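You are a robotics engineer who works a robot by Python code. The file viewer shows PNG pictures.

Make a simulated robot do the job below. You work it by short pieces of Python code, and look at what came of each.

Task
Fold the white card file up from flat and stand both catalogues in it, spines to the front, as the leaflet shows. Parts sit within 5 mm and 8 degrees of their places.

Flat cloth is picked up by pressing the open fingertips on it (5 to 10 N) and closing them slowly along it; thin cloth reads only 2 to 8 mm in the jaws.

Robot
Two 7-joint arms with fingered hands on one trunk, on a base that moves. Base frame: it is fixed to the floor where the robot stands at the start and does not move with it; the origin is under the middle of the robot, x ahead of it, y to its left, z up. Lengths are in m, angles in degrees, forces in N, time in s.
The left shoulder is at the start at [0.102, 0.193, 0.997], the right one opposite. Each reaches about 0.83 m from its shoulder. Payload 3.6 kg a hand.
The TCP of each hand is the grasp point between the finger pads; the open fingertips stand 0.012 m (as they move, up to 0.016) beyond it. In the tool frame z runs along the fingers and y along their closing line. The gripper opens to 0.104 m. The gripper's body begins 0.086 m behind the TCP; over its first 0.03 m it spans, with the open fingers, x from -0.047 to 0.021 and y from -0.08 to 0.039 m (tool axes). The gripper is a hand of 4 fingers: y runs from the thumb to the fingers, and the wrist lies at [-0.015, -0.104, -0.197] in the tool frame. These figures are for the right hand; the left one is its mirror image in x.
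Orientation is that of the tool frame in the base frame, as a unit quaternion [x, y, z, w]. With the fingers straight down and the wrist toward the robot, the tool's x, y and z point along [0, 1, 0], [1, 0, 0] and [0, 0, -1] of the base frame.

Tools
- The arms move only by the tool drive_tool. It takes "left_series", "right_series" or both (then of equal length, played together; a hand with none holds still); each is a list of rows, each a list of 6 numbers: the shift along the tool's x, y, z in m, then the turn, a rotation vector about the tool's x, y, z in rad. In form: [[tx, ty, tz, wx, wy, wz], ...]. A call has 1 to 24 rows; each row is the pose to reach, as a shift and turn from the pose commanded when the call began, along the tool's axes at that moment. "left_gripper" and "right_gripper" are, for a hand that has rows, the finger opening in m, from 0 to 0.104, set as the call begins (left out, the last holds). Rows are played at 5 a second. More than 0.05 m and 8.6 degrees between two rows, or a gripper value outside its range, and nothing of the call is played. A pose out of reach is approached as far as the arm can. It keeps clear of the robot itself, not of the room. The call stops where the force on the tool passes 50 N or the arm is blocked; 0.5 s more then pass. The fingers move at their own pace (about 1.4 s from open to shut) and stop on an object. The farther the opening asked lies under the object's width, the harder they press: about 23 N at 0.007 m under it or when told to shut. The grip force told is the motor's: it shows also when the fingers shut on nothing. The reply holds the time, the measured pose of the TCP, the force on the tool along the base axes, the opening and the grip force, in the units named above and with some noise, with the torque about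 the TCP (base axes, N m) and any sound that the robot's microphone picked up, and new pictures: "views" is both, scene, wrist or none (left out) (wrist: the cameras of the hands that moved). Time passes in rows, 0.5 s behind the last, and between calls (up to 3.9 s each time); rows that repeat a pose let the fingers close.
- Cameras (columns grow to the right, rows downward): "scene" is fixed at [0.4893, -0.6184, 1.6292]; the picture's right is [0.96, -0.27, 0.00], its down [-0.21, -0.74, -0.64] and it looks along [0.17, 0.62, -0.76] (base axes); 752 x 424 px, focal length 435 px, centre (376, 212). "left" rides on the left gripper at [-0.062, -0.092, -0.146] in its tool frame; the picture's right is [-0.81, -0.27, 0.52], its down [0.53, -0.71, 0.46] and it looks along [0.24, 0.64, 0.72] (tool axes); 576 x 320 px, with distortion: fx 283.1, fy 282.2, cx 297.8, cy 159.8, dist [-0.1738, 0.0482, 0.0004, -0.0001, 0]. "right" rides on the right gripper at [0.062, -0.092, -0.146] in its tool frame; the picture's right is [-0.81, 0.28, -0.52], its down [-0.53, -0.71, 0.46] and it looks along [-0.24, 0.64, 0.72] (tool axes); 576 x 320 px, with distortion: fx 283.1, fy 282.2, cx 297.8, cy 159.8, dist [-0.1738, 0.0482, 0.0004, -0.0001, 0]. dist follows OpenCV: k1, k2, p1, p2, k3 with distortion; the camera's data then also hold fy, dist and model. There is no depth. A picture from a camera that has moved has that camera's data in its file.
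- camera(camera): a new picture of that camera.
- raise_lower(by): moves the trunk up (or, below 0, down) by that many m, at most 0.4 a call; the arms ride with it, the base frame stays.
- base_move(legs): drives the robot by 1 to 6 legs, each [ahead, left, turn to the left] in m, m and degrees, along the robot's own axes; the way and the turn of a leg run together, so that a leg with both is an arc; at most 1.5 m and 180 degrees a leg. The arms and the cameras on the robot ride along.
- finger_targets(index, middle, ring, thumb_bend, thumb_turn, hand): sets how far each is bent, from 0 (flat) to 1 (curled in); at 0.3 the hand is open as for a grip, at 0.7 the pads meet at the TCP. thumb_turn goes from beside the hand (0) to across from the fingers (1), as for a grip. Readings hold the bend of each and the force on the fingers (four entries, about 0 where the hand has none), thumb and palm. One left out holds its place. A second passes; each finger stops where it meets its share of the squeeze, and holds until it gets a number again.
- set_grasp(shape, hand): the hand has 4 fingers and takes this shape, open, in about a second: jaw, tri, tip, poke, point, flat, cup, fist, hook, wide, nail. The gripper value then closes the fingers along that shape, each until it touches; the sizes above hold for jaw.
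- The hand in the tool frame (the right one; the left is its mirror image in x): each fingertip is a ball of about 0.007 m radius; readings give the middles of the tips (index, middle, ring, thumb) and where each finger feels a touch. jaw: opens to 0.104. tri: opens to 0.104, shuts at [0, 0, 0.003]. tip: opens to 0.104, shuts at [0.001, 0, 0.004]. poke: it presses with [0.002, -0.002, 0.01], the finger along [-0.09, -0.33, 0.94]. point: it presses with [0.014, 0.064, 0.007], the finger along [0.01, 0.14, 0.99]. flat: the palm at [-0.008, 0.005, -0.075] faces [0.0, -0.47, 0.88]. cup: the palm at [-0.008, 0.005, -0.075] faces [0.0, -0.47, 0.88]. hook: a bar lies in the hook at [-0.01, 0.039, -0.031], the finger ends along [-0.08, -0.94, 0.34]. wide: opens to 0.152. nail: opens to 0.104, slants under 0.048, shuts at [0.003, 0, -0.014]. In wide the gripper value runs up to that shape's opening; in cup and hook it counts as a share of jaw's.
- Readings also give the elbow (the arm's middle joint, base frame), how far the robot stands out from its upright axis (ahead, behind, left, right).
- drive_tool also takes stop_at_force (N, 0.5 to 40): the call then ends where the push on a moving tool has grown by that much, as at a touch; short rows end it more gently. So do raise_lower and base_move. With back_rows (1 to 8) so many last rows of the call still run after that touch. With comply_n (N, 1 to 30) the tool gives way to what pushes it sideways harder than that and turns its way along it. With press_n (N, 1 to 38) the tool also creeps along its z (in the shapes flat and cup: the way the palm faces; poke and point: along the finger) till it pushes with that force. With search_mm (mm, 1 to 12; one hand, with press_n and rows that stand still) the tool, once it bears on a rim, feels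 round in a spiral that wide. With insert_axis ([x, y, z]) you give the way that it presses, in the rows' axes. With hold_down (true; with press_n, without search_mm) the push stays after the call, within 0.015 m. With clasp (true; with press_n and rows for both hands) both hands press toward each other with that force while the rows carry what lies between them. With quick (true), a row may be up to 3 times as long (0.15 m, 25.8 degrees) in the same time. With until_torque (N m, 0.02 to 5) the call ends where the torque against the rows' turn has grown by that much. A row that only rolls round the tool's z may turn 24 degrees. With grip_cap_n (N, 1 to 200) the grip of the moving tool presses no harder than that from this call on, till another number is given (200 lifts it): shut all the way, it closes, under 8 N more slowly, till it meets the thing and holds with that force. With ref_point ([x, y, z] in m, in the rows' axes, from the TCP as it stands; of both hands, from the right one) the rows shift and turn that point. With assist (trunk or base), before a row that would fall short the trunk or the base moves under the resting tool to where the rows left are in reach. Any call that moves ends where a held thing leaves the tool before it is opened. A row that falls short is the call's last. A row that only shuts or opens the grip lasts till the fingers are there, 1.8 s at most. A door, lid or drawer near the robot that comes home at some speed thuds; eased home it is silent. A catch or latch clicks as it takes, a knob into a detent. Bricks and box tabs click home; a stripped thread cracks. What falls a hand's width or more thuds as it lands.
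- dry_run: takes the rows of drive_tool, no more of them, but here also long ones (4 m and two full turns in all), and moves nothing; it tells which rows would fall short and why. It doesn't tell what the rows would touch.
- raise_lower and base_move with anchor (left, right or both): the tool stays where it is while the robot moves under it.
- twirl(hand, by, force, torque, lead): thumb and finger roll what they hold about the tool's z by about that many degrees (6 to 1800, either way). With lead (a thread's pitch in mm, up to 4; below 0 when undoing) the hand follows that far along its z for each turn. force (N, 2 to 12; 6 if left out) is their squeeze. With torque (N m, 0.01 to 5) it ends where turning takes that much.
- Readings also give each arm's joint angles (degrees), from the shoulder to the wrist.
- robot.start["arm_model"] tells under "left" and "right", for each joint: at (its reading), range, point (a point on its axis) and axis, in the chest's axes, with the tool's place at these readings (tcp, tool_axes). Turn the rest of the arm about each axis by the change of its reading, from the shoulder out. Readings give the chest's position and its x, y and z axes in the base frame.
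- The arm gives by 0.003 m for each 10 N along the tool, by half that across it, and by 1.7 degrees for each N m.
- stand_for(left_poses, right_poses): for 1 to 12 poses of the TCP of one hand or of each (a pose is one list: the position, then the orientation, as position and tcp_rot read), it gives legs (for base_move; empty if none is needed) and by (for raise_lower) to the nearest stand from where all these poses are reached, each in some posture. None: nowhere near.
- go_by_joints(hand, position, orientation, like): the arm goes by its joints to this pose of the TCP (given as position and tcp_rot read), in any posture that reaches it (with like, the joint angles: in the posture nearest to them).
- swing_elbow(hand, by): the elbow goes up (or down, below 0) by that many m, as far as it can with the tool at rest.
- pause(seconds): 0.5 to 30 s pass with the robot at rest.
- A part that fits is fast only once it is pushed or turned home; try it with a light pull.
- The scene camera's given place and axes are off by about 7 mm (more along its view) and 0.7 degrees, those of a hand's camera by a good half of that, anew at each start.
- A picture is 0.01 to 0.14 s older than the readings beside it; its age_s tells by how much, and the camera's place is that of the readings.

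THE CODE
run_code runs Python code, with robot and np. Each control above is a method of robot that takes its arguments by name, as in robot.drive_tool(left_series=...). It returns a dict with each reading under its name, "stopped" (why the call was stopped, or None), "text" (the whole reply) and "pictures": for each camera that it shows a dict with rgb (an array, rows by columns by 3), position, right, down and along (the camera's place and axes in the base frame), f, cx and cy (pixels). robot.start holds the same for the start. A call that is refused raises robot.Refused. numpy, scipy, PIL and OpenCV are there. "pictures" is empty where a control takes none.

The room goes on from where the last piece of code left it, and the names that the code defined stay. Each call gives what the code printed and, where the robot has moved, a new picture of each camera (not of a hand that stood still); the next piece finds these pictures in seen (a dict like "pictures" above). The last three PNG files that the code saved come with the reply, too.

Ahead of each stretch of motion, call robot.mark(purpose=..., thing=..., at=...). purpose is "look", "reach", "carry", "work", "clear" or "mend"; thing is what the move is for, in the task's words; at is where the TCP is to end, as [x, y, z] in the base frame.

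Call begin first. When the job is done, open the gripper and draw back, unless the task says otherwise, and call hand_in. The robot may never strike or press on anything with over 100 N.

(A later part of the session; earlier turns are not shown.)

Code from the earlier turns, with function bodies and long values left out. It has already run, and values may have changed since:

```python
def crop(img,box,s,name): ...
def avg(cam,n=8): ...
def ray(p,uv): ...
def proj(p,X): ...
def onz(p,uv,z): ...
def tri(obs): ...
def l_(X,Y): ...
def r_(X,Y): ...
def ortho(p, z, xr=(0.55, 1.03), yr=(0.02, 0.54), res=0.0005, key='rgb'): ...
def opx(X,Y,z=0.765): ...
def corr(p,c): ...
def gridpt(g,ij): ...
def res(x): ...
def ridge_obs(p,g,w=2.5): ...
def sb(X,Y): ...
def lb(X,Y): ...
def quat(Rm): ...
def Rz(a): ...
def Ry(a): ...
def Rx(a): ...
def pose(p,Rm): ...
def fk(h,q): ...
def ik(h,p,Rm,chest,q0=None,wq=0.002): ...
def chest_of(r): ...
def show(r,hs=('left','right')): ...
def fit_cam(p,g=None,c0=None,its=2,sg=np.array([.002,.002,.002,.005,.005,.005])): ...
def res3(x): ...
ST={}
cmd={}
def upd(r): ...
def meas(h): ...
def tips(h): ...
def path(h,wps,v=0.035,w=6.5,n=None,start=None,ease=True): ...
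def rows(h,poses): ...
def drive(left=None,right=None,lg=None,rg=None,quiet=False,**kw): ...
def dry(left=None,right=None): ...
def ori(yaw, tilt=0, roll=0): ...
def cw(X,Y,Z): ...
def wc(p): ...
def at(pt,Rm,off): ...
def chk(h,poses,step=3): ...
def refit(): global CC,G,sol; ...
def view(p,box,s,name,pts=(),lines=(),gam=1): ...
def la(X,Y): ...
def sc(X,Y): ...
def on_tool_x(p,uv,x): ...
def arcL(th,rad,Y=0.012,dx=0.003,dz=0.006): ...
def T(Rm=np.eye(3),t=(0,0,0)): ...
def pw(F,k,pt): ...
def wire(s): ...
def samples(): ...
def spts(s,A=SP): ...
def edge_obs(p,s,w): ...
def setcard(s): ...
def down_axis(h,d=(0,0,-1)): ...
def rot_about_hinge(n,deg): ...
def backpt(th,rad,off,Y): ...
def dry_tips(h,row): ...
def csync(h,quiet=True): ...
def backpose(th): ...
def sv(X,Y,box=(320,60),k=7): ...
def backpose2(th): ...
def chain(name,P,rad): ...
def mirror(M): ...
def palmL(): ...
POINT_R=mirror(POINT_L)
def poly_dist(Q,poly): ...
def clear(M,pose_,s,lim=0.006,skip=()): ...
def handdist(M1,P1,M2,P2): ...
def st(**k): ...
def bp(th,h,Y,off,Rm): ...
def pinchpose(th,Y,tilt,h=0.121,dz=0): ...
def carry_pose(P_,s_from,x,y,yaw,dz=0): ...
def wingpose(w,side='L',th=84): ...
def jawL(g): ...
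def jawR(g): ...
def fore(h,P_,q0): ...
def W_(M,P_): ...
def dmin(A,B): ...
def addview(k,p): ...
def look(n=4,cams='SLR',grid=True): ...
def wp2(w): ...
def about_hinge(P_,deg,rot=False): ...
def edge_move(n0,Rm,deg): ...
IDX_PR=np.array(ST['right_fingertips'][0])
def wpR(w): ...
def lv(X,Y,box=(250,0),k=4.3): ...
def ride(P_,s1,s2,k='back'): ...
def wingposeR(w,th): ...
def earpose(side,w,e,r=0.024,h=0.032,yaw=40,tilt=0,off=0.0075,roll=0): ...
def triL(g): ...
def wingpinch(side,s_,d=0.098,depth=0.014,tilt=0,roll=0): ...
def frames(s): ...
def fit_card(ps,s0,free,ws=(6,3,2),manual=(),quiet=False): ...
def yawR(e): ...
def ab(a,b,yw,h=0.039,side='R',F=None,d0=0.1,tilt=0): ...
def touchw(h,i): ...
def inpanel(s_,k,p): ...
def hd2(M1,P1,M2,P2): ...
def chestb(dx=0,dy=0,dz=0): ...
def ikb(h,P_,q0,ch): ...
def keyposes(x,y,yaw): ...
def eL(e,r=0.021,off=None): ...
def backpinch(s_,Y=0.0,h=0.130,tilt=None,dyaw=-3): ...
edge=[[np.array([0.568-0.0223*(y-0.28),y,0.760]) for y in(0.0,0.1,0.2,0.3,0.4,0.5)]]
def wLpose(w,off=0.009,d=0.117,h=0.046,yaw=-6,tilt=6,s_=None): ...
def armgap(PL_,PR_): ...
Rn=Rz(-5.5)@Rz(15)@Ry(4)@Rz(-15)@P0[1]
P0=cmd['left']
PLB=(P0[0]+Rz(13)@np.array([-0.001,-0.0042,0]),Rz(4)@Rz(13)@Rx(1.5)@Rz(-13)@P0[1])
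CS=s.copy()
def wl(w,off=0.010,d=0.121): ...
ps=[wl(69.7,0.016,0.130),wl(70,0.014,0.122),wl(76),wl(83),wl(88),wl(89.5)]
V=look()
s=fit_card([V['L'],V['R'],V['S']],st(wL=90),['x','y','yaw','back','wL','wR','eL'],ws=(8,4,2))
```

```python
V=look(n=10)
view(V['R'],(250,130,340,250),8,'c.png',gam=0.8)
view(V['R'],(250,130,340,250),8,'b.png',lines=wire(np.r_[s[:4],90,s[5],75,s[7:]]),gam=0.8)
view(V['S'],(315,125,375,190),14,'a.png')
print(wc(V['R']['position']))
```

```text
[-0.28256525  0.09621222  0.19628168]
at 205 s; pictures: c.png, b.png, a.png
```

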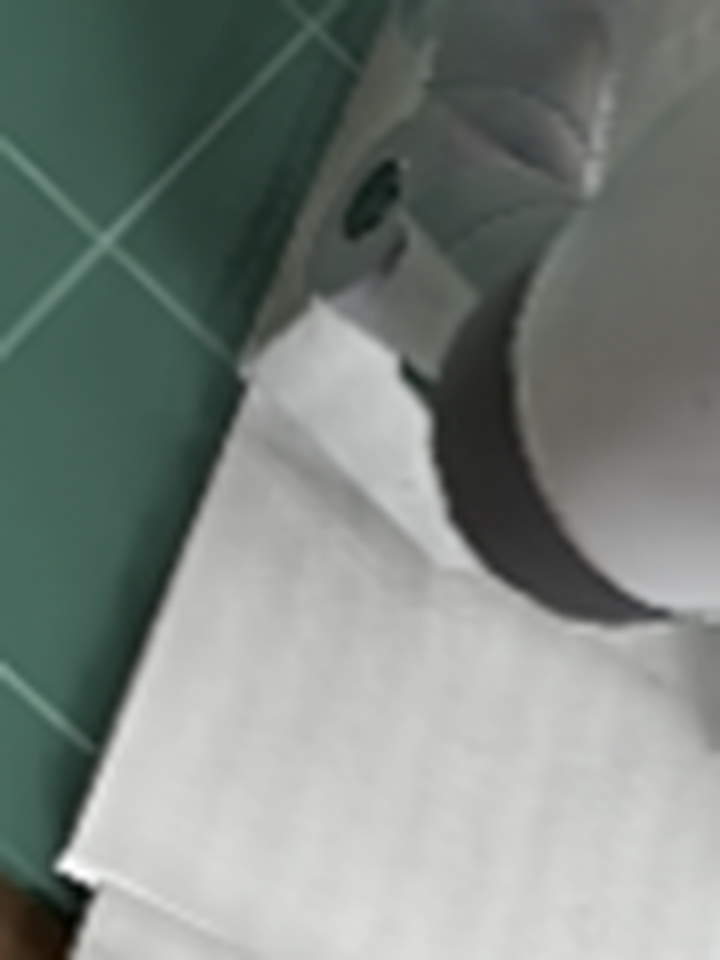

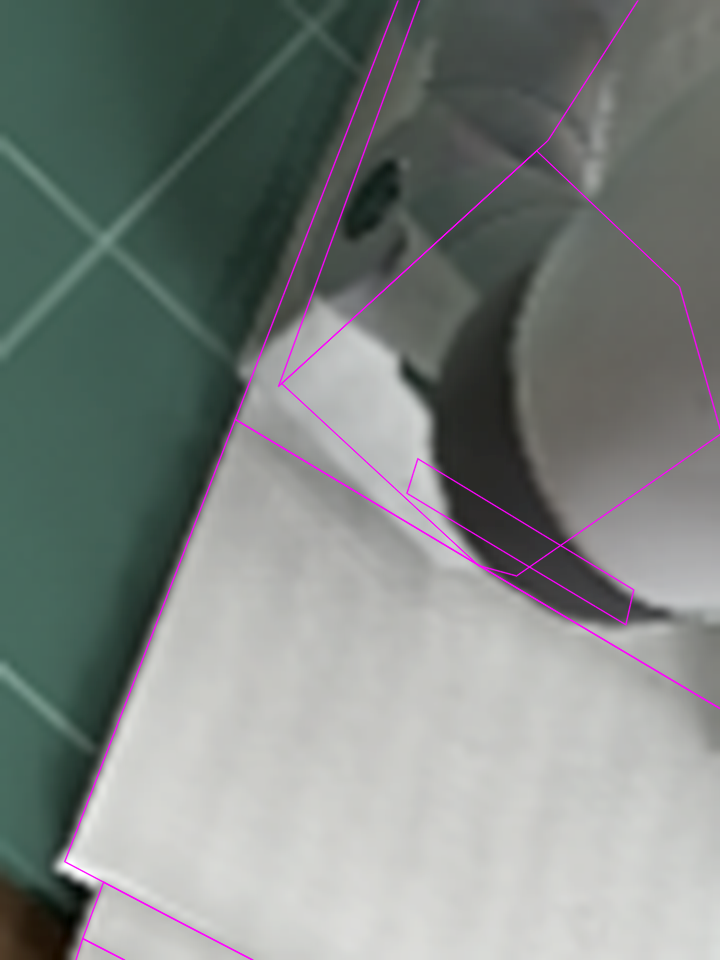

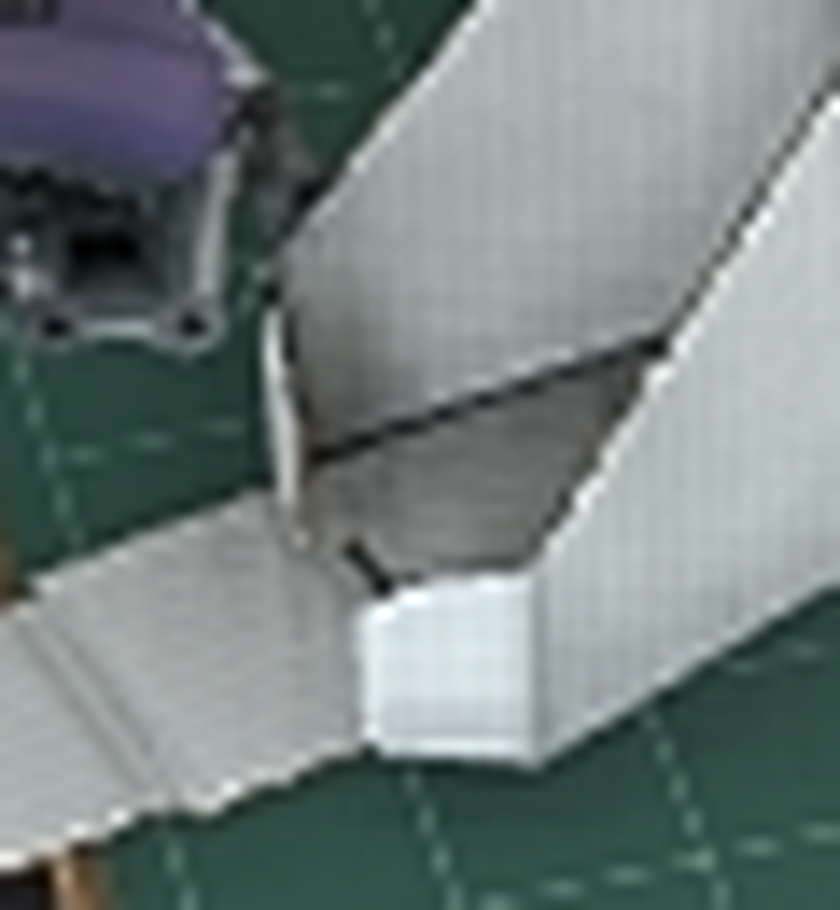

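```python
CS=s.copy(); CS[4]=89.8; CS[6]=74; setcard(CS)
P0=cmd['right']; P1=(P0[0]+Rz(CS[2])@np.array([0,-0.0026,0]),P0[1])
r=drive(right=[P1],quiet=True)
csync('left',False)
robot.mark(purpose='work',thing='white card file (back upright, sides standing on the floor)',at=[float(v) for v in cmd['left'][0]+Rz(CS[2])@np.array([-0.005,0,0.005])])
r=drive(left=[cmd['left']]*7,press_n=4,hold_down=True,insert_axis=down_axis('left',Rz(CS[2])@np.array([-1,0,0])))
print('F card',np.round(np.array(ST['left_ft_force'])@Rz(CS[2]),1),ST['left_fingertips'])
V=look(n=8)
s=fit_card([V['L'],V['R'],V['S']],st(back=90.6),['x','y','yaw','back','wL','wR','roll'],ws=(5,3,2))
view(V['R'],(250,130,340,250),8,'c.png',gam=0.8)
view(V['R'],(250,130,340,250),8,'b.png',lines=wire(s),gam=0.8)
view(V['S'],(290,90,420,210),7,'a.png',lines=wire(s))
```

```text
left cmd-meas mm [-1.4  0.2 -5.2] deg [0.1  0.49 0.21]
t 207.2 stopped None []
left [0.771, 0.3046, 0.8937] F [2.2, -0.7, 10.3] gap 0.0 grip 23.1 ff [13.6, 11.7, 0.1, 0.1, 24.2, 0.0] q [108.8, 10.6, -67.1, 65.1, 39.5, -91.6, 68.8] elb [0.4835, 0.4838, 1.0483]
  err mm [-2.7 -1.7  5.3] deg 0.7
["left joints allow a turn about the tool's z of: [90.0, -40.0]", 'stops so far: 1, the hardest at 50 N']
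F card [ 1.9 -1.3 10.3] [[-0.0066, 0.0027, 0.0042], [0.0126, 0.0054, 0.0036], [0.0244, -0.0048, -0.0653], [0.0015, -0.0074, 0.0024]]
fit {'x': 0.7721, 'y': 0.3078, 'yaw': 16.2, 'back': 91.2, 'wL': 88.1, 'wR': 78.4, 'roll': 0.3} [170, 138, 317] med 0.27
at 207 s; pictures: scene, left, c.png, b.png, a.png
```

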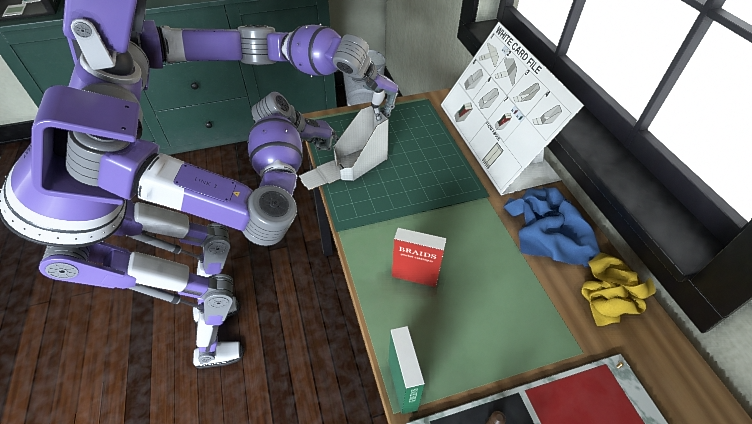

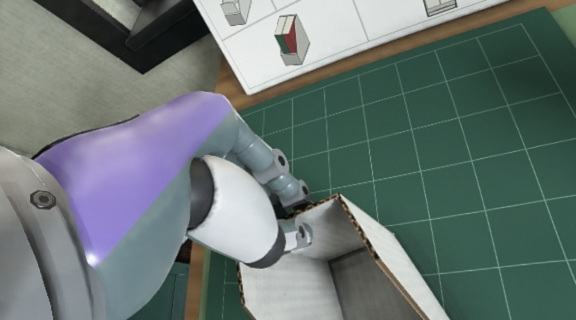

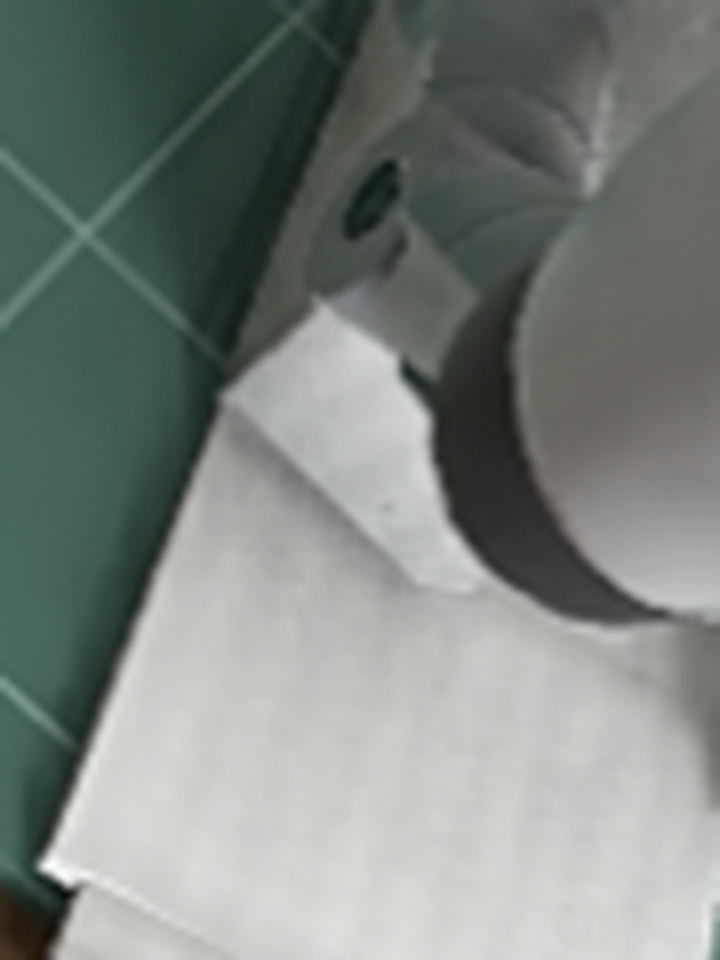

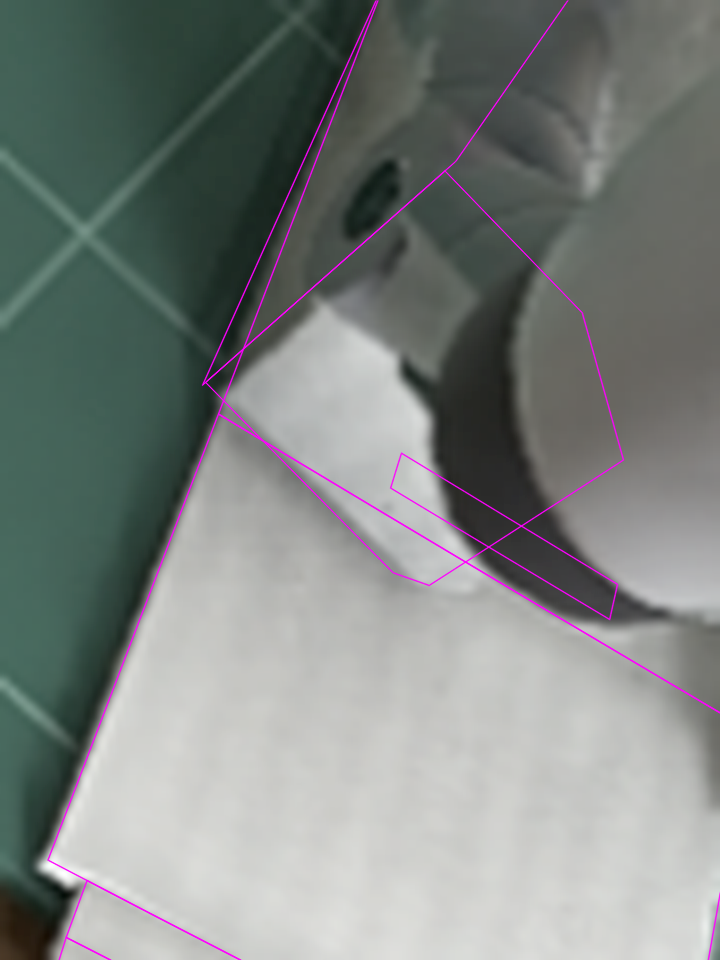

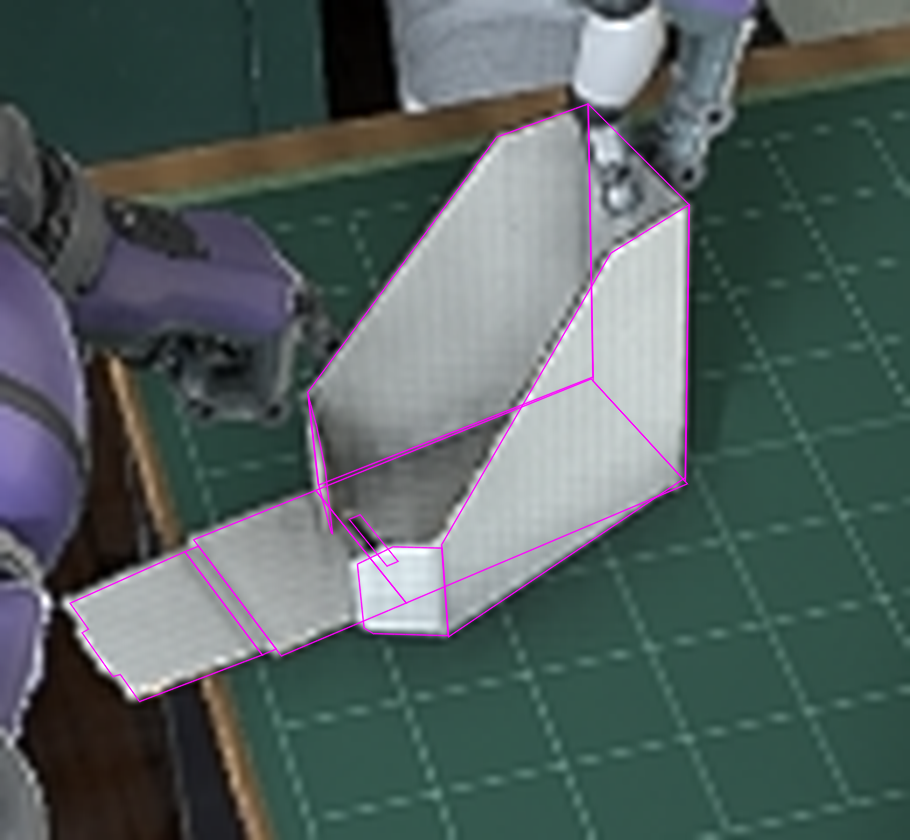

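```python
s[4]=89.7; s[3]=90.8; s[11]=0; CS=s.copy(); setcard(CS)
def idxpose(X,Y,Z,yaw,tilt=0): return at(cw(X,Y,Z),ori(CS[2]+yaw,tilt),IDX_PR)
print(np.round(wc(tips('right')[0]),4))
def wRpose(w,off=0.0085,d=0.119,h=0.046,yaw=22,tilt=0):
    t=st(wR=w); return at(pw(frames(t),'wR',(h,-d,-off)),ori(t[2]+yaw,tilt),IDX_PR),t
wps=[idxpose(-0.135,0.054,0.058,0,-2),idxpose(-0.160,0.035,0.066,4,-2),idxpose(-0.168,-0.02,0.068,12,-1),idxpose(-0.150,-0.078,0.062,20),wRpose(78.4,off=0.018)[0]]
ps=path('right',wps,n=11)
for p in ps: print(np.round(wc(p[0]+p[1]@IDX_PR),3),clear(POINT_R,p,CS,0.008),armgap(cmd['left'],p))
for w in(80,85,90):
    P_,t_=wRpose(w); print(w,clear(POINT_R,P_,t_,0.008),armgap(cmd['left'],P_))
chk('right',ps+[P_],3)
```

```text
[-0.1189  0.0462  0.057 ]
[-0.135  0.054  0.058] {} 46
[-0.15   0.048  0.063] {} 62
[-0.161  0.032  0.066] {} 81
[-0.166  0.013  0.067] {} 97
[-0.168 -0.008  0.068] {} 115
[-0.168 -0.03   0.068] {} 132
[-0.165 -0.054  0.066] {} 147
[-0.157 -0.073  0.064] {} 157
[-0.145 -0.079  0.061] {} 148
[-0.13  -0.081  0.053] {} 138
[-0.114 -0.078  0.045] {} 125
80 {'idx2-wR': 2.7, 'idx1-wR': 4.4, 'idx2-eR': 6.3} 122
85 {'idx2-wR': 2.9, 'idx1-wR': 4.8, 'idx2-eR': 6.7} 120
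90 {'idx2-wR': 3.1, 'idx1-wR': 5.2, 'idx2-eR': 7.1} 118
right 0 [0.571 0.29  0.82 ] [  93.   25.  -78.  119. -151.   88. -110.] 0.0 elb [ 0.44 -0.04  0.97] wr [0.47 0.24 1.01]
right 3 [0.557 0.235 0.831] [  93.   38.  -77.  127. -145.   80. -119.] 0.0 elb [ 0.41 -0.1   0.99] wr [0.46 0.18 1.02]
right 6 [0.583 0.163 0.83 ] [  95.   52.  -74.  123. -131.   64. -139.] 0.0 elb [ 0.37 -0.16  1.02] wr [0.5  0.09 1.03]
right 9 [0.629 0.144 0.818] [  96.   51.  -75.  110. -121.   56. -156.] 0.0 elb [ 0.37 -0.16  1.02] wr [0.56 0.07 1.02]
right 11 [0.629 0.18  0.81 ] [  96.   45.  -76.  109. -125.   58. -153.] 0.0 elb [ 0.39 -0.14  1.01] wr [0.56 0.1  1.01]
at 207 s; pictures: none, as the robot has not moved
```

```python
ps=path('right',wps,n=10)+[wRpose(w,off=0.0078)[0] for w in(80,85,88,89.3)]
robot.mark(purpose='work',thing='right side of the white card file (set it square)',at=[float(v) for v in ps[-1][0]])
r=drive(right=ps)
print('F card',np.round(np.array(ST['left_ft_force'])@Rz(CS[2]),1),ST['left_position'])
V=look(n=8)
s=fit_card([V['L'],V['R'],V['S']],st(wR=89.5),['x','y','yaw','back','wL','wR','eL','eR'],ws=(4,2))
view(V['R'],(170,40,370,190),5,'c.png',gam=0.9)
view(V['R'],(170,40,370,190),5,'b.png',lines=wire(s),gam=0.9)
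view(V['S'],(290,90,420,210),7,'a.png',lines=wire(s))
print(inpanel(s,'wR',tips('right')[0]))
```

```text
t 210.5 stopped None []
right [0.6306, 0.1804, 0.8098] F [-0.1, -1.1, 1.2] gap 0.0 grip 0.1 ff [1.2, 0.0, 0.1, 0.0, 0.0, 0.1] q [95.9, 45.6, -76.0, 109.0, -124.8, 57.1, -152.3] elb [0.3916, -0.134, 1.0098]
  err mm [ 1.   0.9 -0.1] deg 0.3
["right joints allow a turn about the tool's z of: [150.0, -10.0]", 'stops so far: 1, the hardest at 50 N']
F card [ 5.1 -0.7  9.8] [0.7687, 0.3053, 0.894]
fit {'x': 0.7697, 'y': 0.3069, 'yaw': 15.3, 'back': 90.9, 'wL': 81.3, 'wR': 87.7, 'eL': 73.1, 'eR': 4.5} [183, 306, 237] med 0.2
[  46.9 -115.3   -8.2]
at 211 s; pictures: scene, right, c.png, b.png, a.png
```

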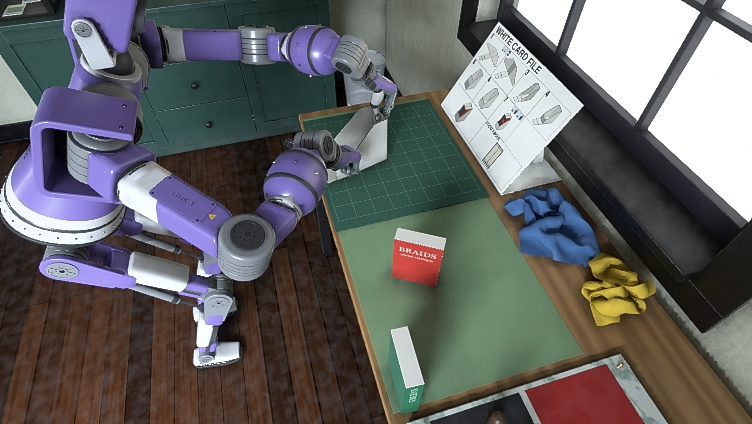

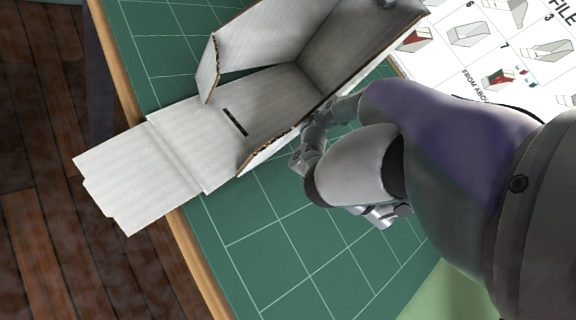

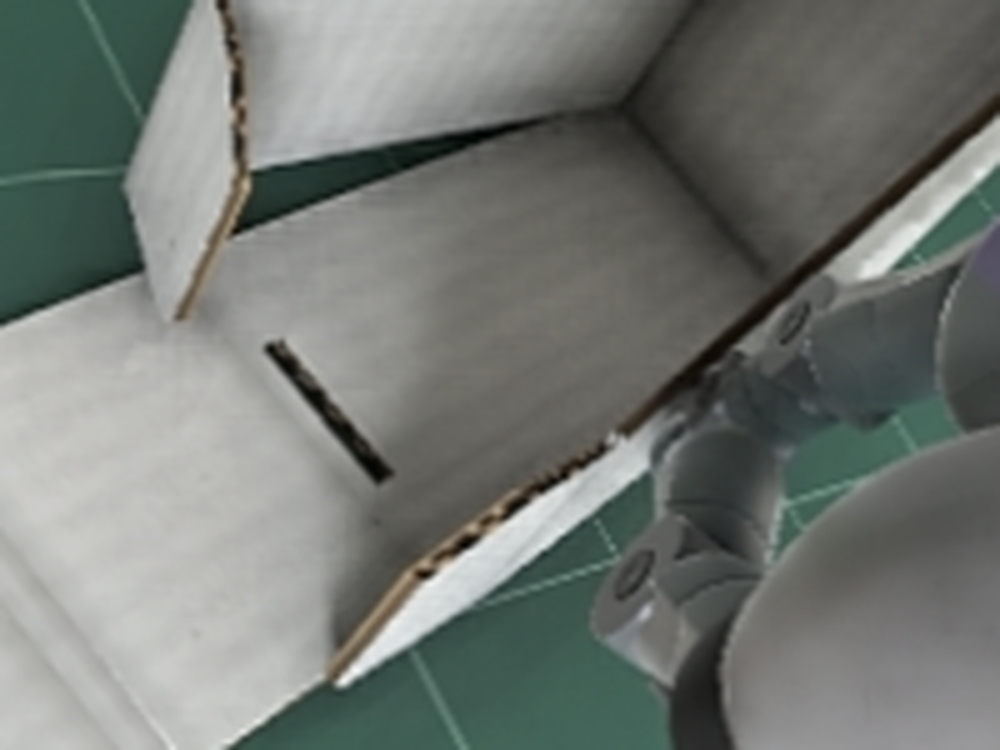

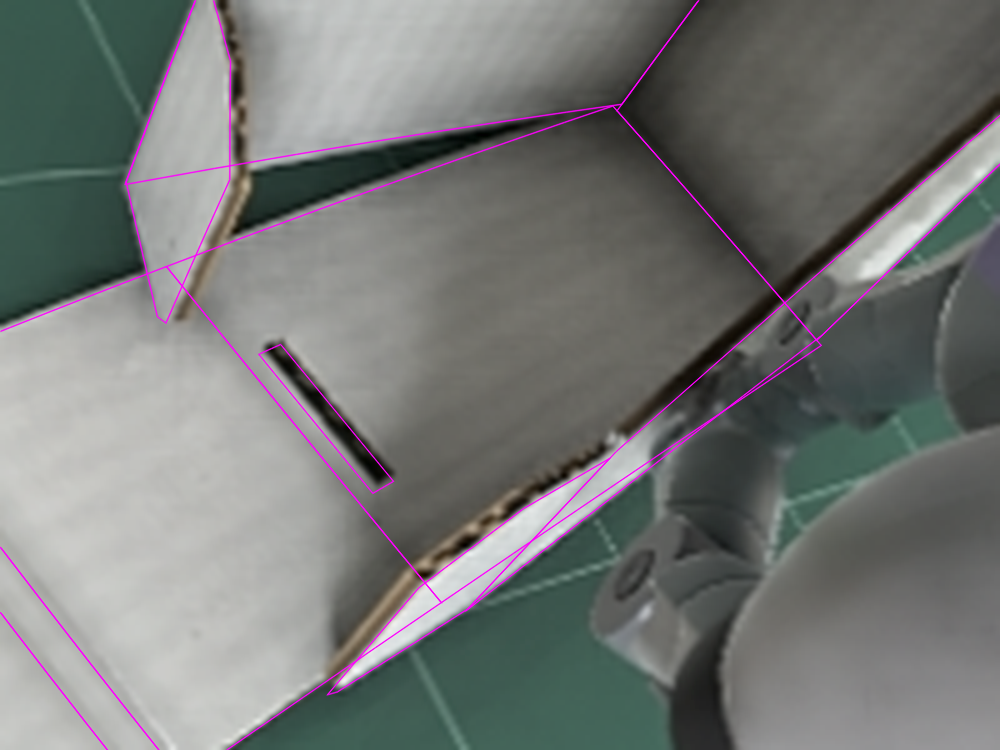

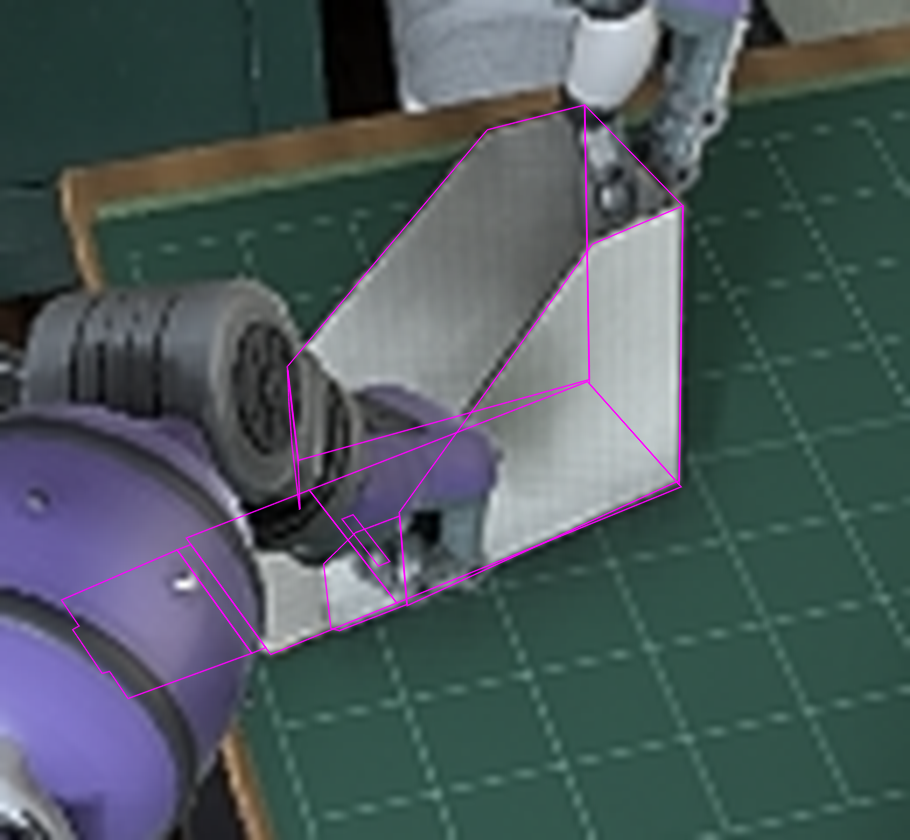

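```python
s_a=s.copy()
r=upd(robot.pause(seconds=1.5))
print('F card',np.round(np.array(ST['left_ft_force'])@Rz(CS[2]),1),ST['left_position'],ST['right_finger forces'])
V2=look(n=8)
s=fit_card([V2['L'],V2['R'],V2['S']],s_a,['x','y','yaw','back','wL','wR','eL','eR'],ws=(4,2))
view(V2['R'],(170,40,370,190),5,'c.png',gam=0.9)
```

```text
F card [2.6 0.2 8.8] [0.7688, 0.3054, 0.8941] [1.0, 0.0, 0.0, 0.1, 0.1, 0.0]
fit {'x': 0.7695, 'y': 0.3068, 'yaw': 15.2, 'back': 90.9, 'wL': 81.0, 'wR': 87.8, 'eL': 74.7, 'eR': 4.3} [186, 311, 235] med 0.2
at 212 s; pictures: scene, c.png
```

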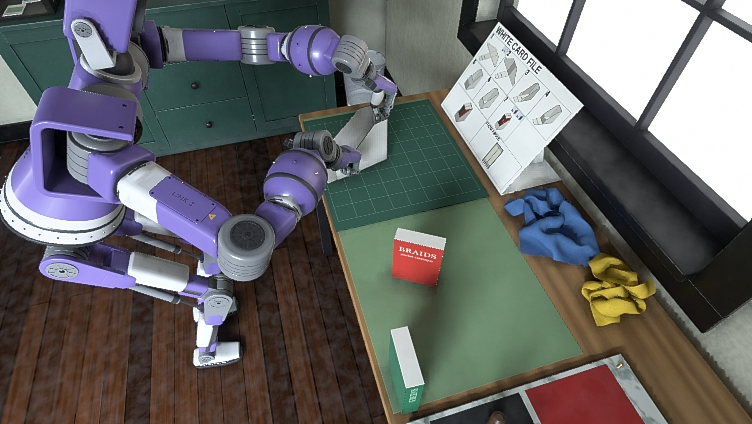

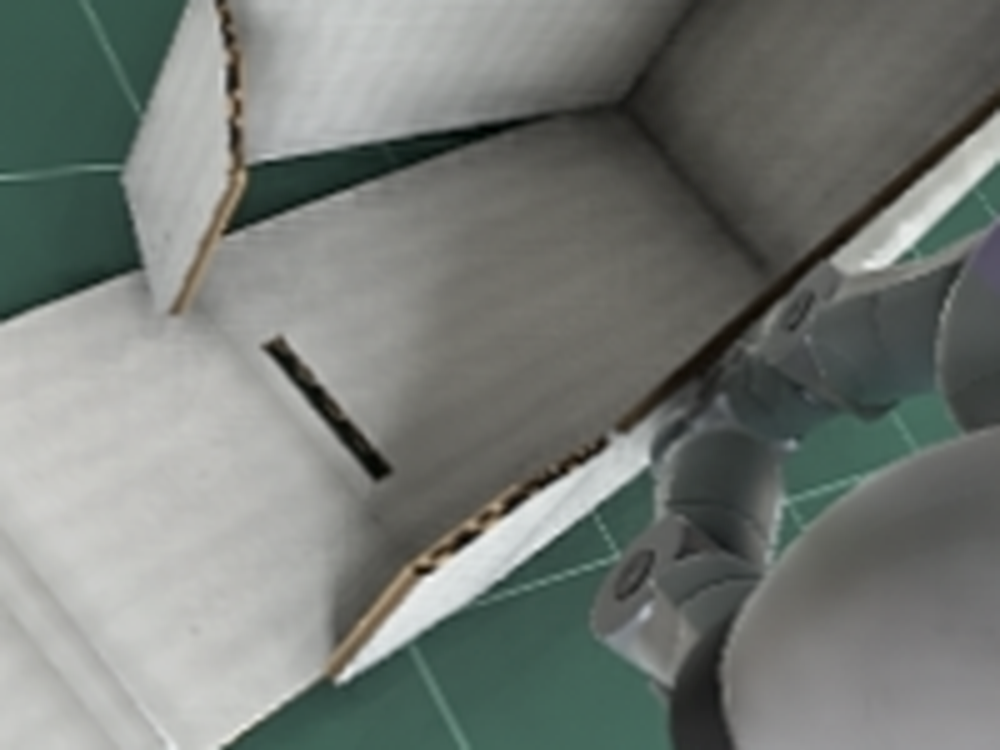

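```python
CS=s.copy(); setcard(CS)
csync('left',False)
P0=cmd['left']; pm=meas('left')[0]
tgt=pm+Rz(CS[2])@np.array([0.0095,0,0]); tgt[2]=P0[0][2]; 
PLB=(tgt,P0[1]); print(np.round((tgt-P0[0])*1000,1))
robot.mark(purpose='mend',thing='white card file (free the right ear from the flap edge)',at=[float(v) for v in tgt])
r=drive(left=path('left',[PLB],n=3)+[PLB]*2,press_n=12,hold_down=True,insert_axis=down_axis('left'))
print('F card',np.round(np.array(ST['left_ft_force'])@Rz(CS[2]),1),ST['left_fingertips'])
V=look(n=6)
s=fit_card([V['L'],V['R'],V['S']],st(back=87,wL=68,eR=33,wR=89),['x','y','yaw','back','wL','wR','eL','eR','roll'],ws=(8,4,2))
view(V['R'],(150,20,370,190),4.5,'b.png',lines=wire(s),gam=0.9)
print(inpanel(s,'wR',tips('right')[0]),ST['right_finger forces'])
```

```text
left cmd-meas mm [-2.5 -1.  -5.8] deg [0.05 0.66 0.06]
[11.7  3.5  0. ]
t 213.4 stopped None []
left [0.7793, 0.3076, 0.8939] F [0.4, 0.4, 12.0] gap 0.0 grip 23.4 ff [15.0, 10.3, 0.1, 0.0, 25.2, 0.2] q [109.2, 9.7, -66.7, 61.7, 39.3, -90.3, 67.2] elb [0.4831, 0.4762, 1.0505]
  err mm [ 1.3 -0.3  5.6] deg 0.4
["left joints allow a turn about the tool's z of: [90.0, -30.0]", 'stops so far: 1, the hardest at 50 N']
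F card [ 0.5  0.3 12. ] [[-0.0078, 0.0017, 0.0037], [0.0126, 0.0054, 0.0036], [0.0244, -0.0048, -0.0653], [0.0015, -0.0074, 0.0024]]
fit {'x': 0.7696, 'y': 0.307, 'yaw': 14.8, 'back': 86.0, 'wL': 80.9, 'wR': 88.0, 'eL': 90.9, 'eR': 22.2, 'roll': -0.0} [172, 299, 233] med 0.21
[  37.1 -118.    -8.7] [0.2, 0.1, 0.0, 0.0, 0.0, 0.0]
at 214 s; pictures: scene, right, left, b.png
```

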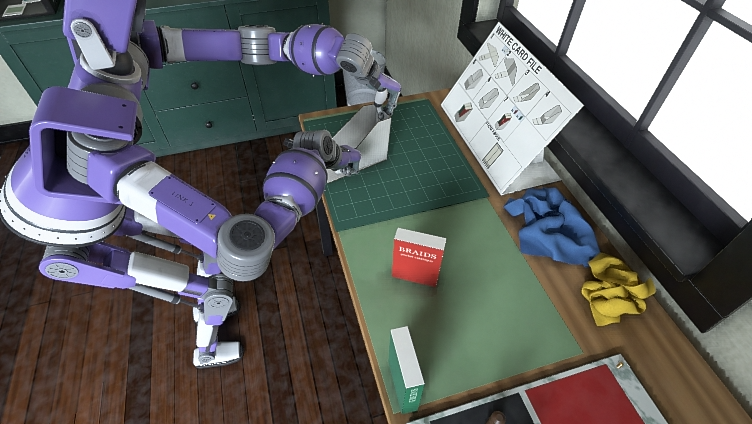

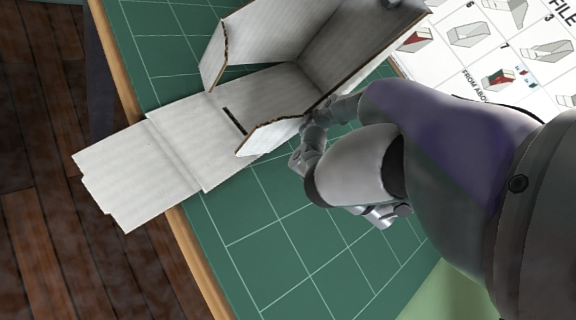

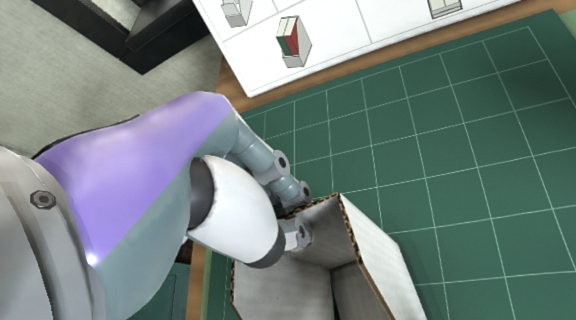

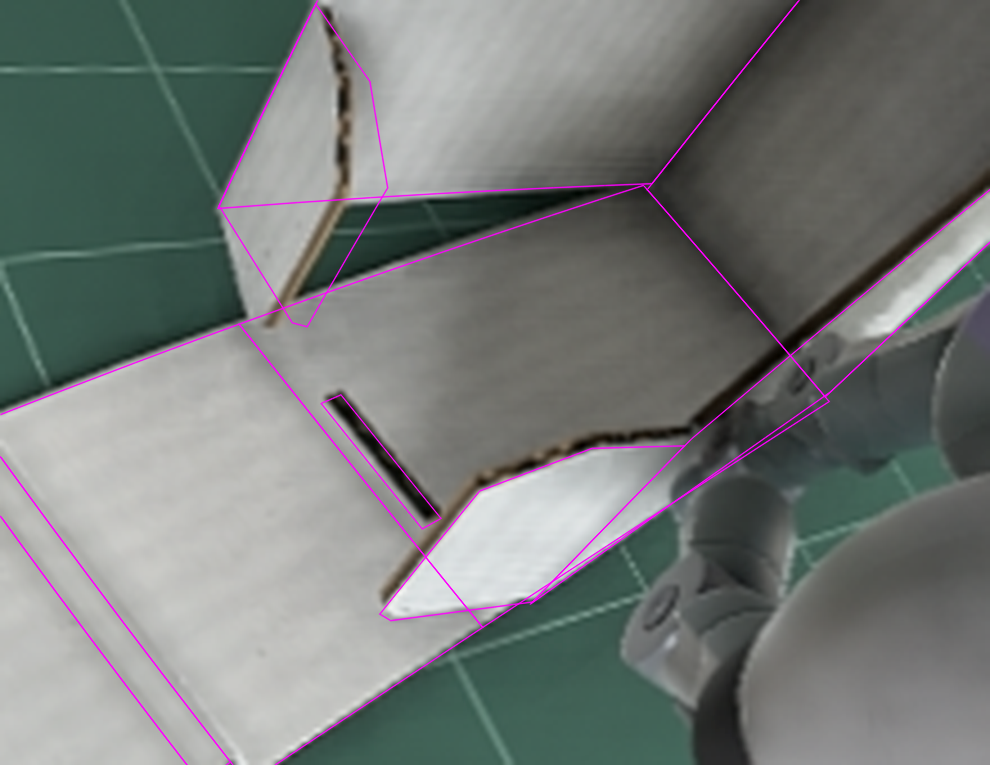

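```python
s[6]=74; CS=s.copy(); setcard(CS)
def rollR(states,r0=0.0275,R=0.0072,h=0.035,off=0.0083):
    out=[]; a0=states[0][0]+states[0][1]; y0=states[0][2]
    for w,e,yw in states:
        r_=r0-R*np.radians((w+e-a0)-(y0-yw))
        P_,t_=earpose('R',w,e,r=r_,h=h,yaw=yw,off=off); out.append((P_,t_,r_))
    return out
states=[(91,24,36),(95,32,33),(98,44,28),(99,58,22),(98,73,16),(96,88,10),(93,101,5),(88,113,0),(83,122,-4),(79,128,-6)]
RR=rollR(states)
pre=[earpose('R',88,22,r=0.001,h=0.036,yaw=27,off=0.0095)[0],earpose('R',88,22,r=0.015,h=0.035,yaw=32,off=0.009)[0],earpose('R',88.5,22,r=0.0275,h=0.035,yaw=36,off=0.0085)[0]]
for (P_,t_,r_),q in zip(RR,states):
    print(q,round(r_*1000,1),np.round(wc(P_[0]+P_[1]@IDX_PR),4),clear(POINT_R,P_,t_,0.006),armgap(cmd['left'],P_),'eartip',np.round(wc(pw(frames(t_),'eR',(0.02,-0.0335,0)))[:2],4))
print('left ear tip',np.round(wc(pw(frames(CS),'eL',(0.02,0.0335,0)))[:2],4))
chk('right',pre+[x[0] for x in RR],3)
```

```text
(91, 24, 36) 27.5 [-0.1573 -0.0304  0.0468] {'idx2-eR': 3.7} 142 eartip [-0.1603 -0.0203]
(95, 32, 33) 26.4 [-0.1545 -0.0161  0.0466] {'idx2-eR': 3.7} 129 eartip [-0.1562 -0.0052]
(98, 44, 28) 25.1 [-0.1496 -0.0038  0.0463] {'idx2-eR': 3.5} 115 eartip [-0.1493  0.0079]
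(99, 58, 22) 24.0 [-0.1443  0.0026  0.0459] {'idx2-eR': 3.3} 105 eartip [-0.1414  0.0146]
(98, 73, 16) 23.0 [-0.1394  0.0029  0.0456] {'idx2-eR': 3.1} 96 eartip [-0.134   0.0146]
(96, 88, 10) 22.1 [-0.135  -0.0004  0.0452] {'idx2-eR': 2.8} 88 eartip [-0.127   0.0104]
(93, 101, 5) 21.5 [-0.1316 -0.0071  0.045 ] {'idx2-eR': 2.6} 83 eartip [-0.1217  0.0026]
(88, 113, 0) 21.2 [-0.129  -0.0186  0.0448] {'idx2-eR': 2.5} 82 eartip [-0.1179 -0.0101]
(83, 122, -4) 21.2 [-0.1265 -0.0301  0.0447] {'idx2-eR': 2.5} 81 eartip [-0.1149 -0.0225]
(79, 128, -6) 21.2 [-0.1243 -0.0393  0.0445] {'idx2-eR': 2.5} 80 eartip [-0.1124 -0.0321]
left ear tip [-0.1425  0.0273]
right 0 [0.616 0.172 0.811] [  96.   48.  -76.  111. -122.   56. -157.] 0.0 elb [ 0.38 -0.15  1.02] wr [0.55 0.09 1.01]
right 3 [0.597 0.179 0.812] [  99.   50.  -81.  113. -115.   52. -165.] 0.0 elb [ 0.38 -0.15  1.03] wr [0.54 0.09 1.01]
right 6 [0.587 0.223 0.811] [  96.   42.  -79.  118. -134.   63. -138.] 0.0 elb [ 0.4  -0.12  1.01] wr [0.51 0.15 1.01]
right 9 [0.589 0.231 0.81 ] [  94.   37.  -78.  119. -144.   77. -119.] 0.0 elb [ 0.41 -0.1   0.99] wr [0.5  0.18 1.01]
right 12 [0.599 0.213 0.809] [  93.   36.  -77.  119. -147.   83. -110.] 0.0 elb [ 0.41 -0.09  0.99] wr [0.5  0.18 1.01]
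at 214 s; pictures: none, as the robot has not moved
```

```python
ps=pre+[x[0] for x in RR[:6]]
robot.mark(purpose='work',thing='right ear of the white card file (fold it in)',at=[float(v) for v in RR[-1][0][0]])
r=drive(right=ps)
V=look(n=6)
for w0,e0 in((96,88),(103,50)):
    s_=fit_card([V['L'],V['R'],V['S']],st(wR=w0,eR=e0),['x','y','yaw','wL','wR','eR'],ws=(6,3,2))
    if w0==96: s=s_
view(V['R'],(190,50,390,210),5,'b.png',lines=wire(s),gam=0.9)
view(V['S'],(290,90,420,210),7,'a.png',lines=wire(s))
print(inpanel(s,'eR',tips('right')[0]),inpanel(s,'eR',touchw('right',0)),ST['right_finger forces'])
```

```text
t 215.9 stopped None []
right [0.589, 0.2335, 0.8115] F [-1.0, -0.3, -0.1] gap 0.0962 grip 0.0 ff [0.3, 0.1, 0.0, 0.0, 0.1, 0.1] q [92.5, 37.1, -76.1, 118.8, -142.4, 74.7, -124.9] elb [0.4119, -0.0983, 0.9855]
  err mm [1.2 1.2 1.5] deg 0.3
["right joints allow a turn about the tool's z of: [100.0, -30.0]", 'stops so far: 1, the hardest at 50 N']
fit {'x': 0.7695, 'y': 0.3069, 'yaw': 14.7, 'wL': 79.5, 'wR': 85.6, 'eR': 70.4} [154, 157, 257] med 0.23
fit {'x': 0.7696, 'y': 0.307, 'yaw': 14.8, 'wL': 79.5, 'wR': 106.9, 'eR': 50.0} [152, 159, 220] med 0.22
[ 37.4 -44.5  13.1] [ 53.5 -51.8  14.4] [0.3, 0.1, 0.0, 0.0, 0.1, 0.1]
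at 216 s; pictures: scene, right, b.png, a.png
```

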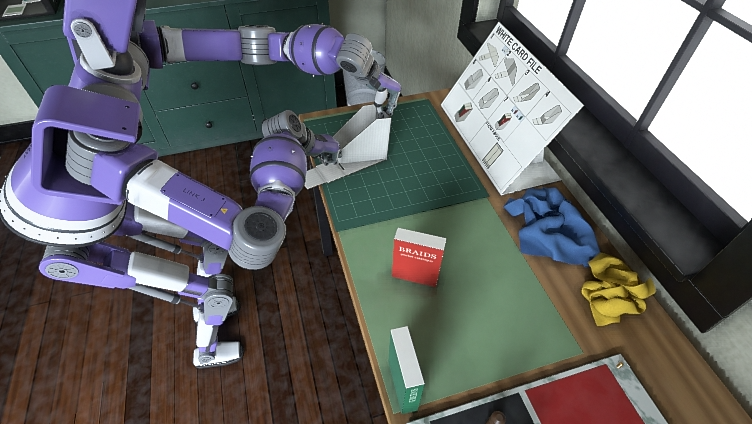

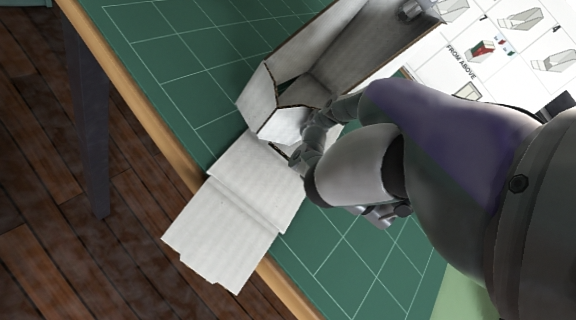

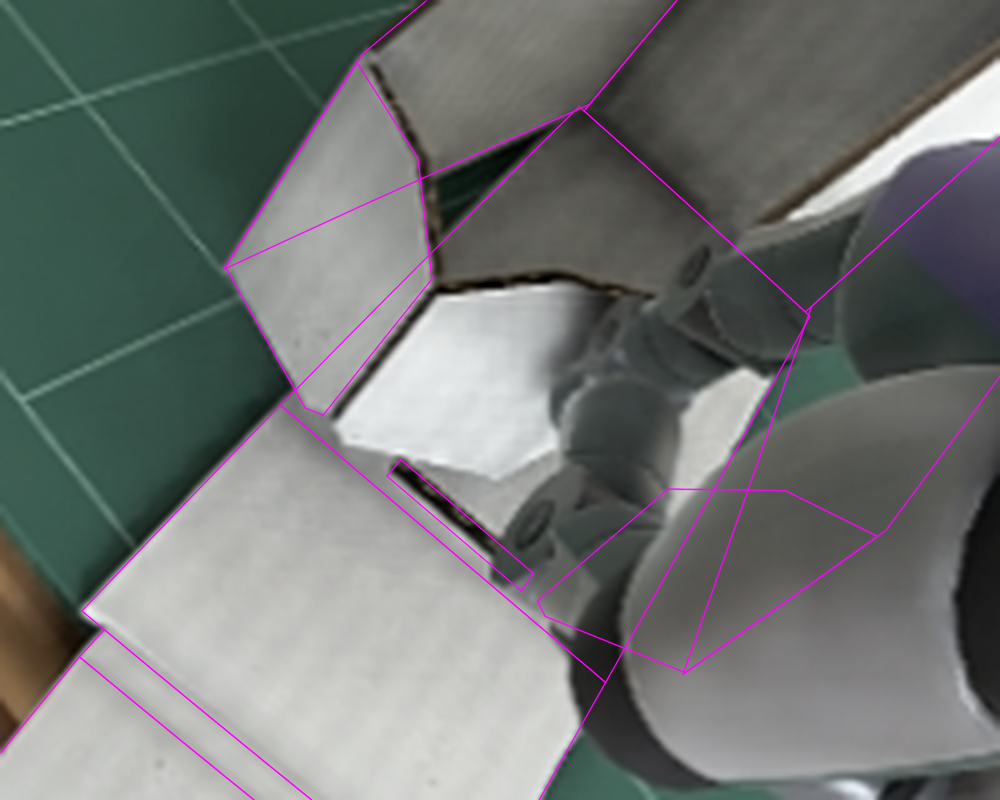

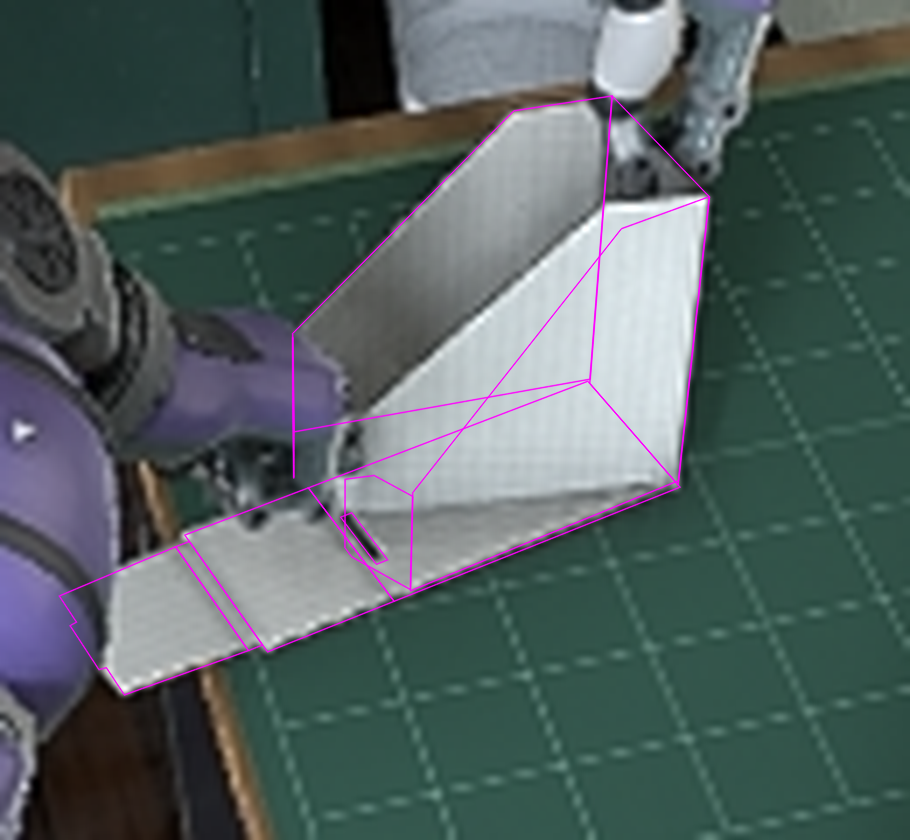

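```python
Rv=V['R']
man=[(Rv,'eR',(0.003,0),np.array([190+497/5,50+480/5])),(Rv,'eR',(0.003,-0.030),np.array([190+347/5,50+443/5])),(Rv,'eR',(0.042,-0.0335),np.array([190+437/5,50+291/5])),(Rv,'eR',(0.052,-0.019),np.array([190+555/5,50+277/5]))]
t=fit_card([Rv],st(wR=107,eR=40,wL=79.5),['wR','eR'],ws=(0,),manual=man)
s=fit_card([V['L'],V['R'],V['S']],t,['x','y','yaw','wL','wR','eR','eL','back'],ws=(2,))
view(V['R'],(190,50,390,210),5,'b.png',lines=wire(s),gam=0.9)
print(inpanel(s,'eR',tips('right')[0]),inpanel(s,'eR',touchw('right',0)),ST['right_touch'])
print([(m[0],np.round(m[1],4).tolist(),m[2]) for m in POINT_R if m[0].startswith('idx')])
```

```text
fit {'wR': 106.8, 'eR': 37.9} [0] med 0.36
fit {'x': 0.7694, 'y': 0.307, 'yaw': 14.8, 'wL': 79.5, 'wR': 106.8, 'eR': 37.9, 'eL': 73.3, 'back': 85.8} [153, 158, 220] med 0.18
[ 36.8  -4.9 -10.4] [ 52.8 -11.9  -7.8] [[0.0212, 0.0626, -0.0168], None, None, None]
[('idx0', [0.008, 0.033, -0.06], np.float64(0.008)), ('idx0', [0.0085, 0.0362, -0.056], np.float64(0.008)), ('idx0', [0.009, 0.0393, -0.052], np.float64(0.008)), ('idx0', [0.0095, 0.0425, -0.048], np.float64(0.008)), ('idx0', [0.01, 0.0457, -0.044], np.float64(0.008)), ('idx0', [0.0105, 0.0488, -0.04], np.float64(0.008)), ('idx1', [0.011, 0.052, -0.036], np.float64(0.008)), ('idx1', [0.0114, 0.0535, -0.0305], np.float64(0.007875)), ('idx1', [0.0118, 0.055, -0.025], np.float64(0.00775)), ('idx1', [0.0121, 0.0565, -0.0195], np.float64(0.007625)), ('idx2', [0.0125, 0.058, -0.014], np.float64(0.0075)), ('idx2', [0.0127, 0.0587, -0.0087], np.float64(0.007333333333333333)), ('idx2', [0.0129, 0.0595, -0.0035], np.float64(0.007166666666666667)), ('idx2', [0.0131, 0.0602, 0.0018], np.float64(0.007))]
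at 216 s; pictures: b.png
```

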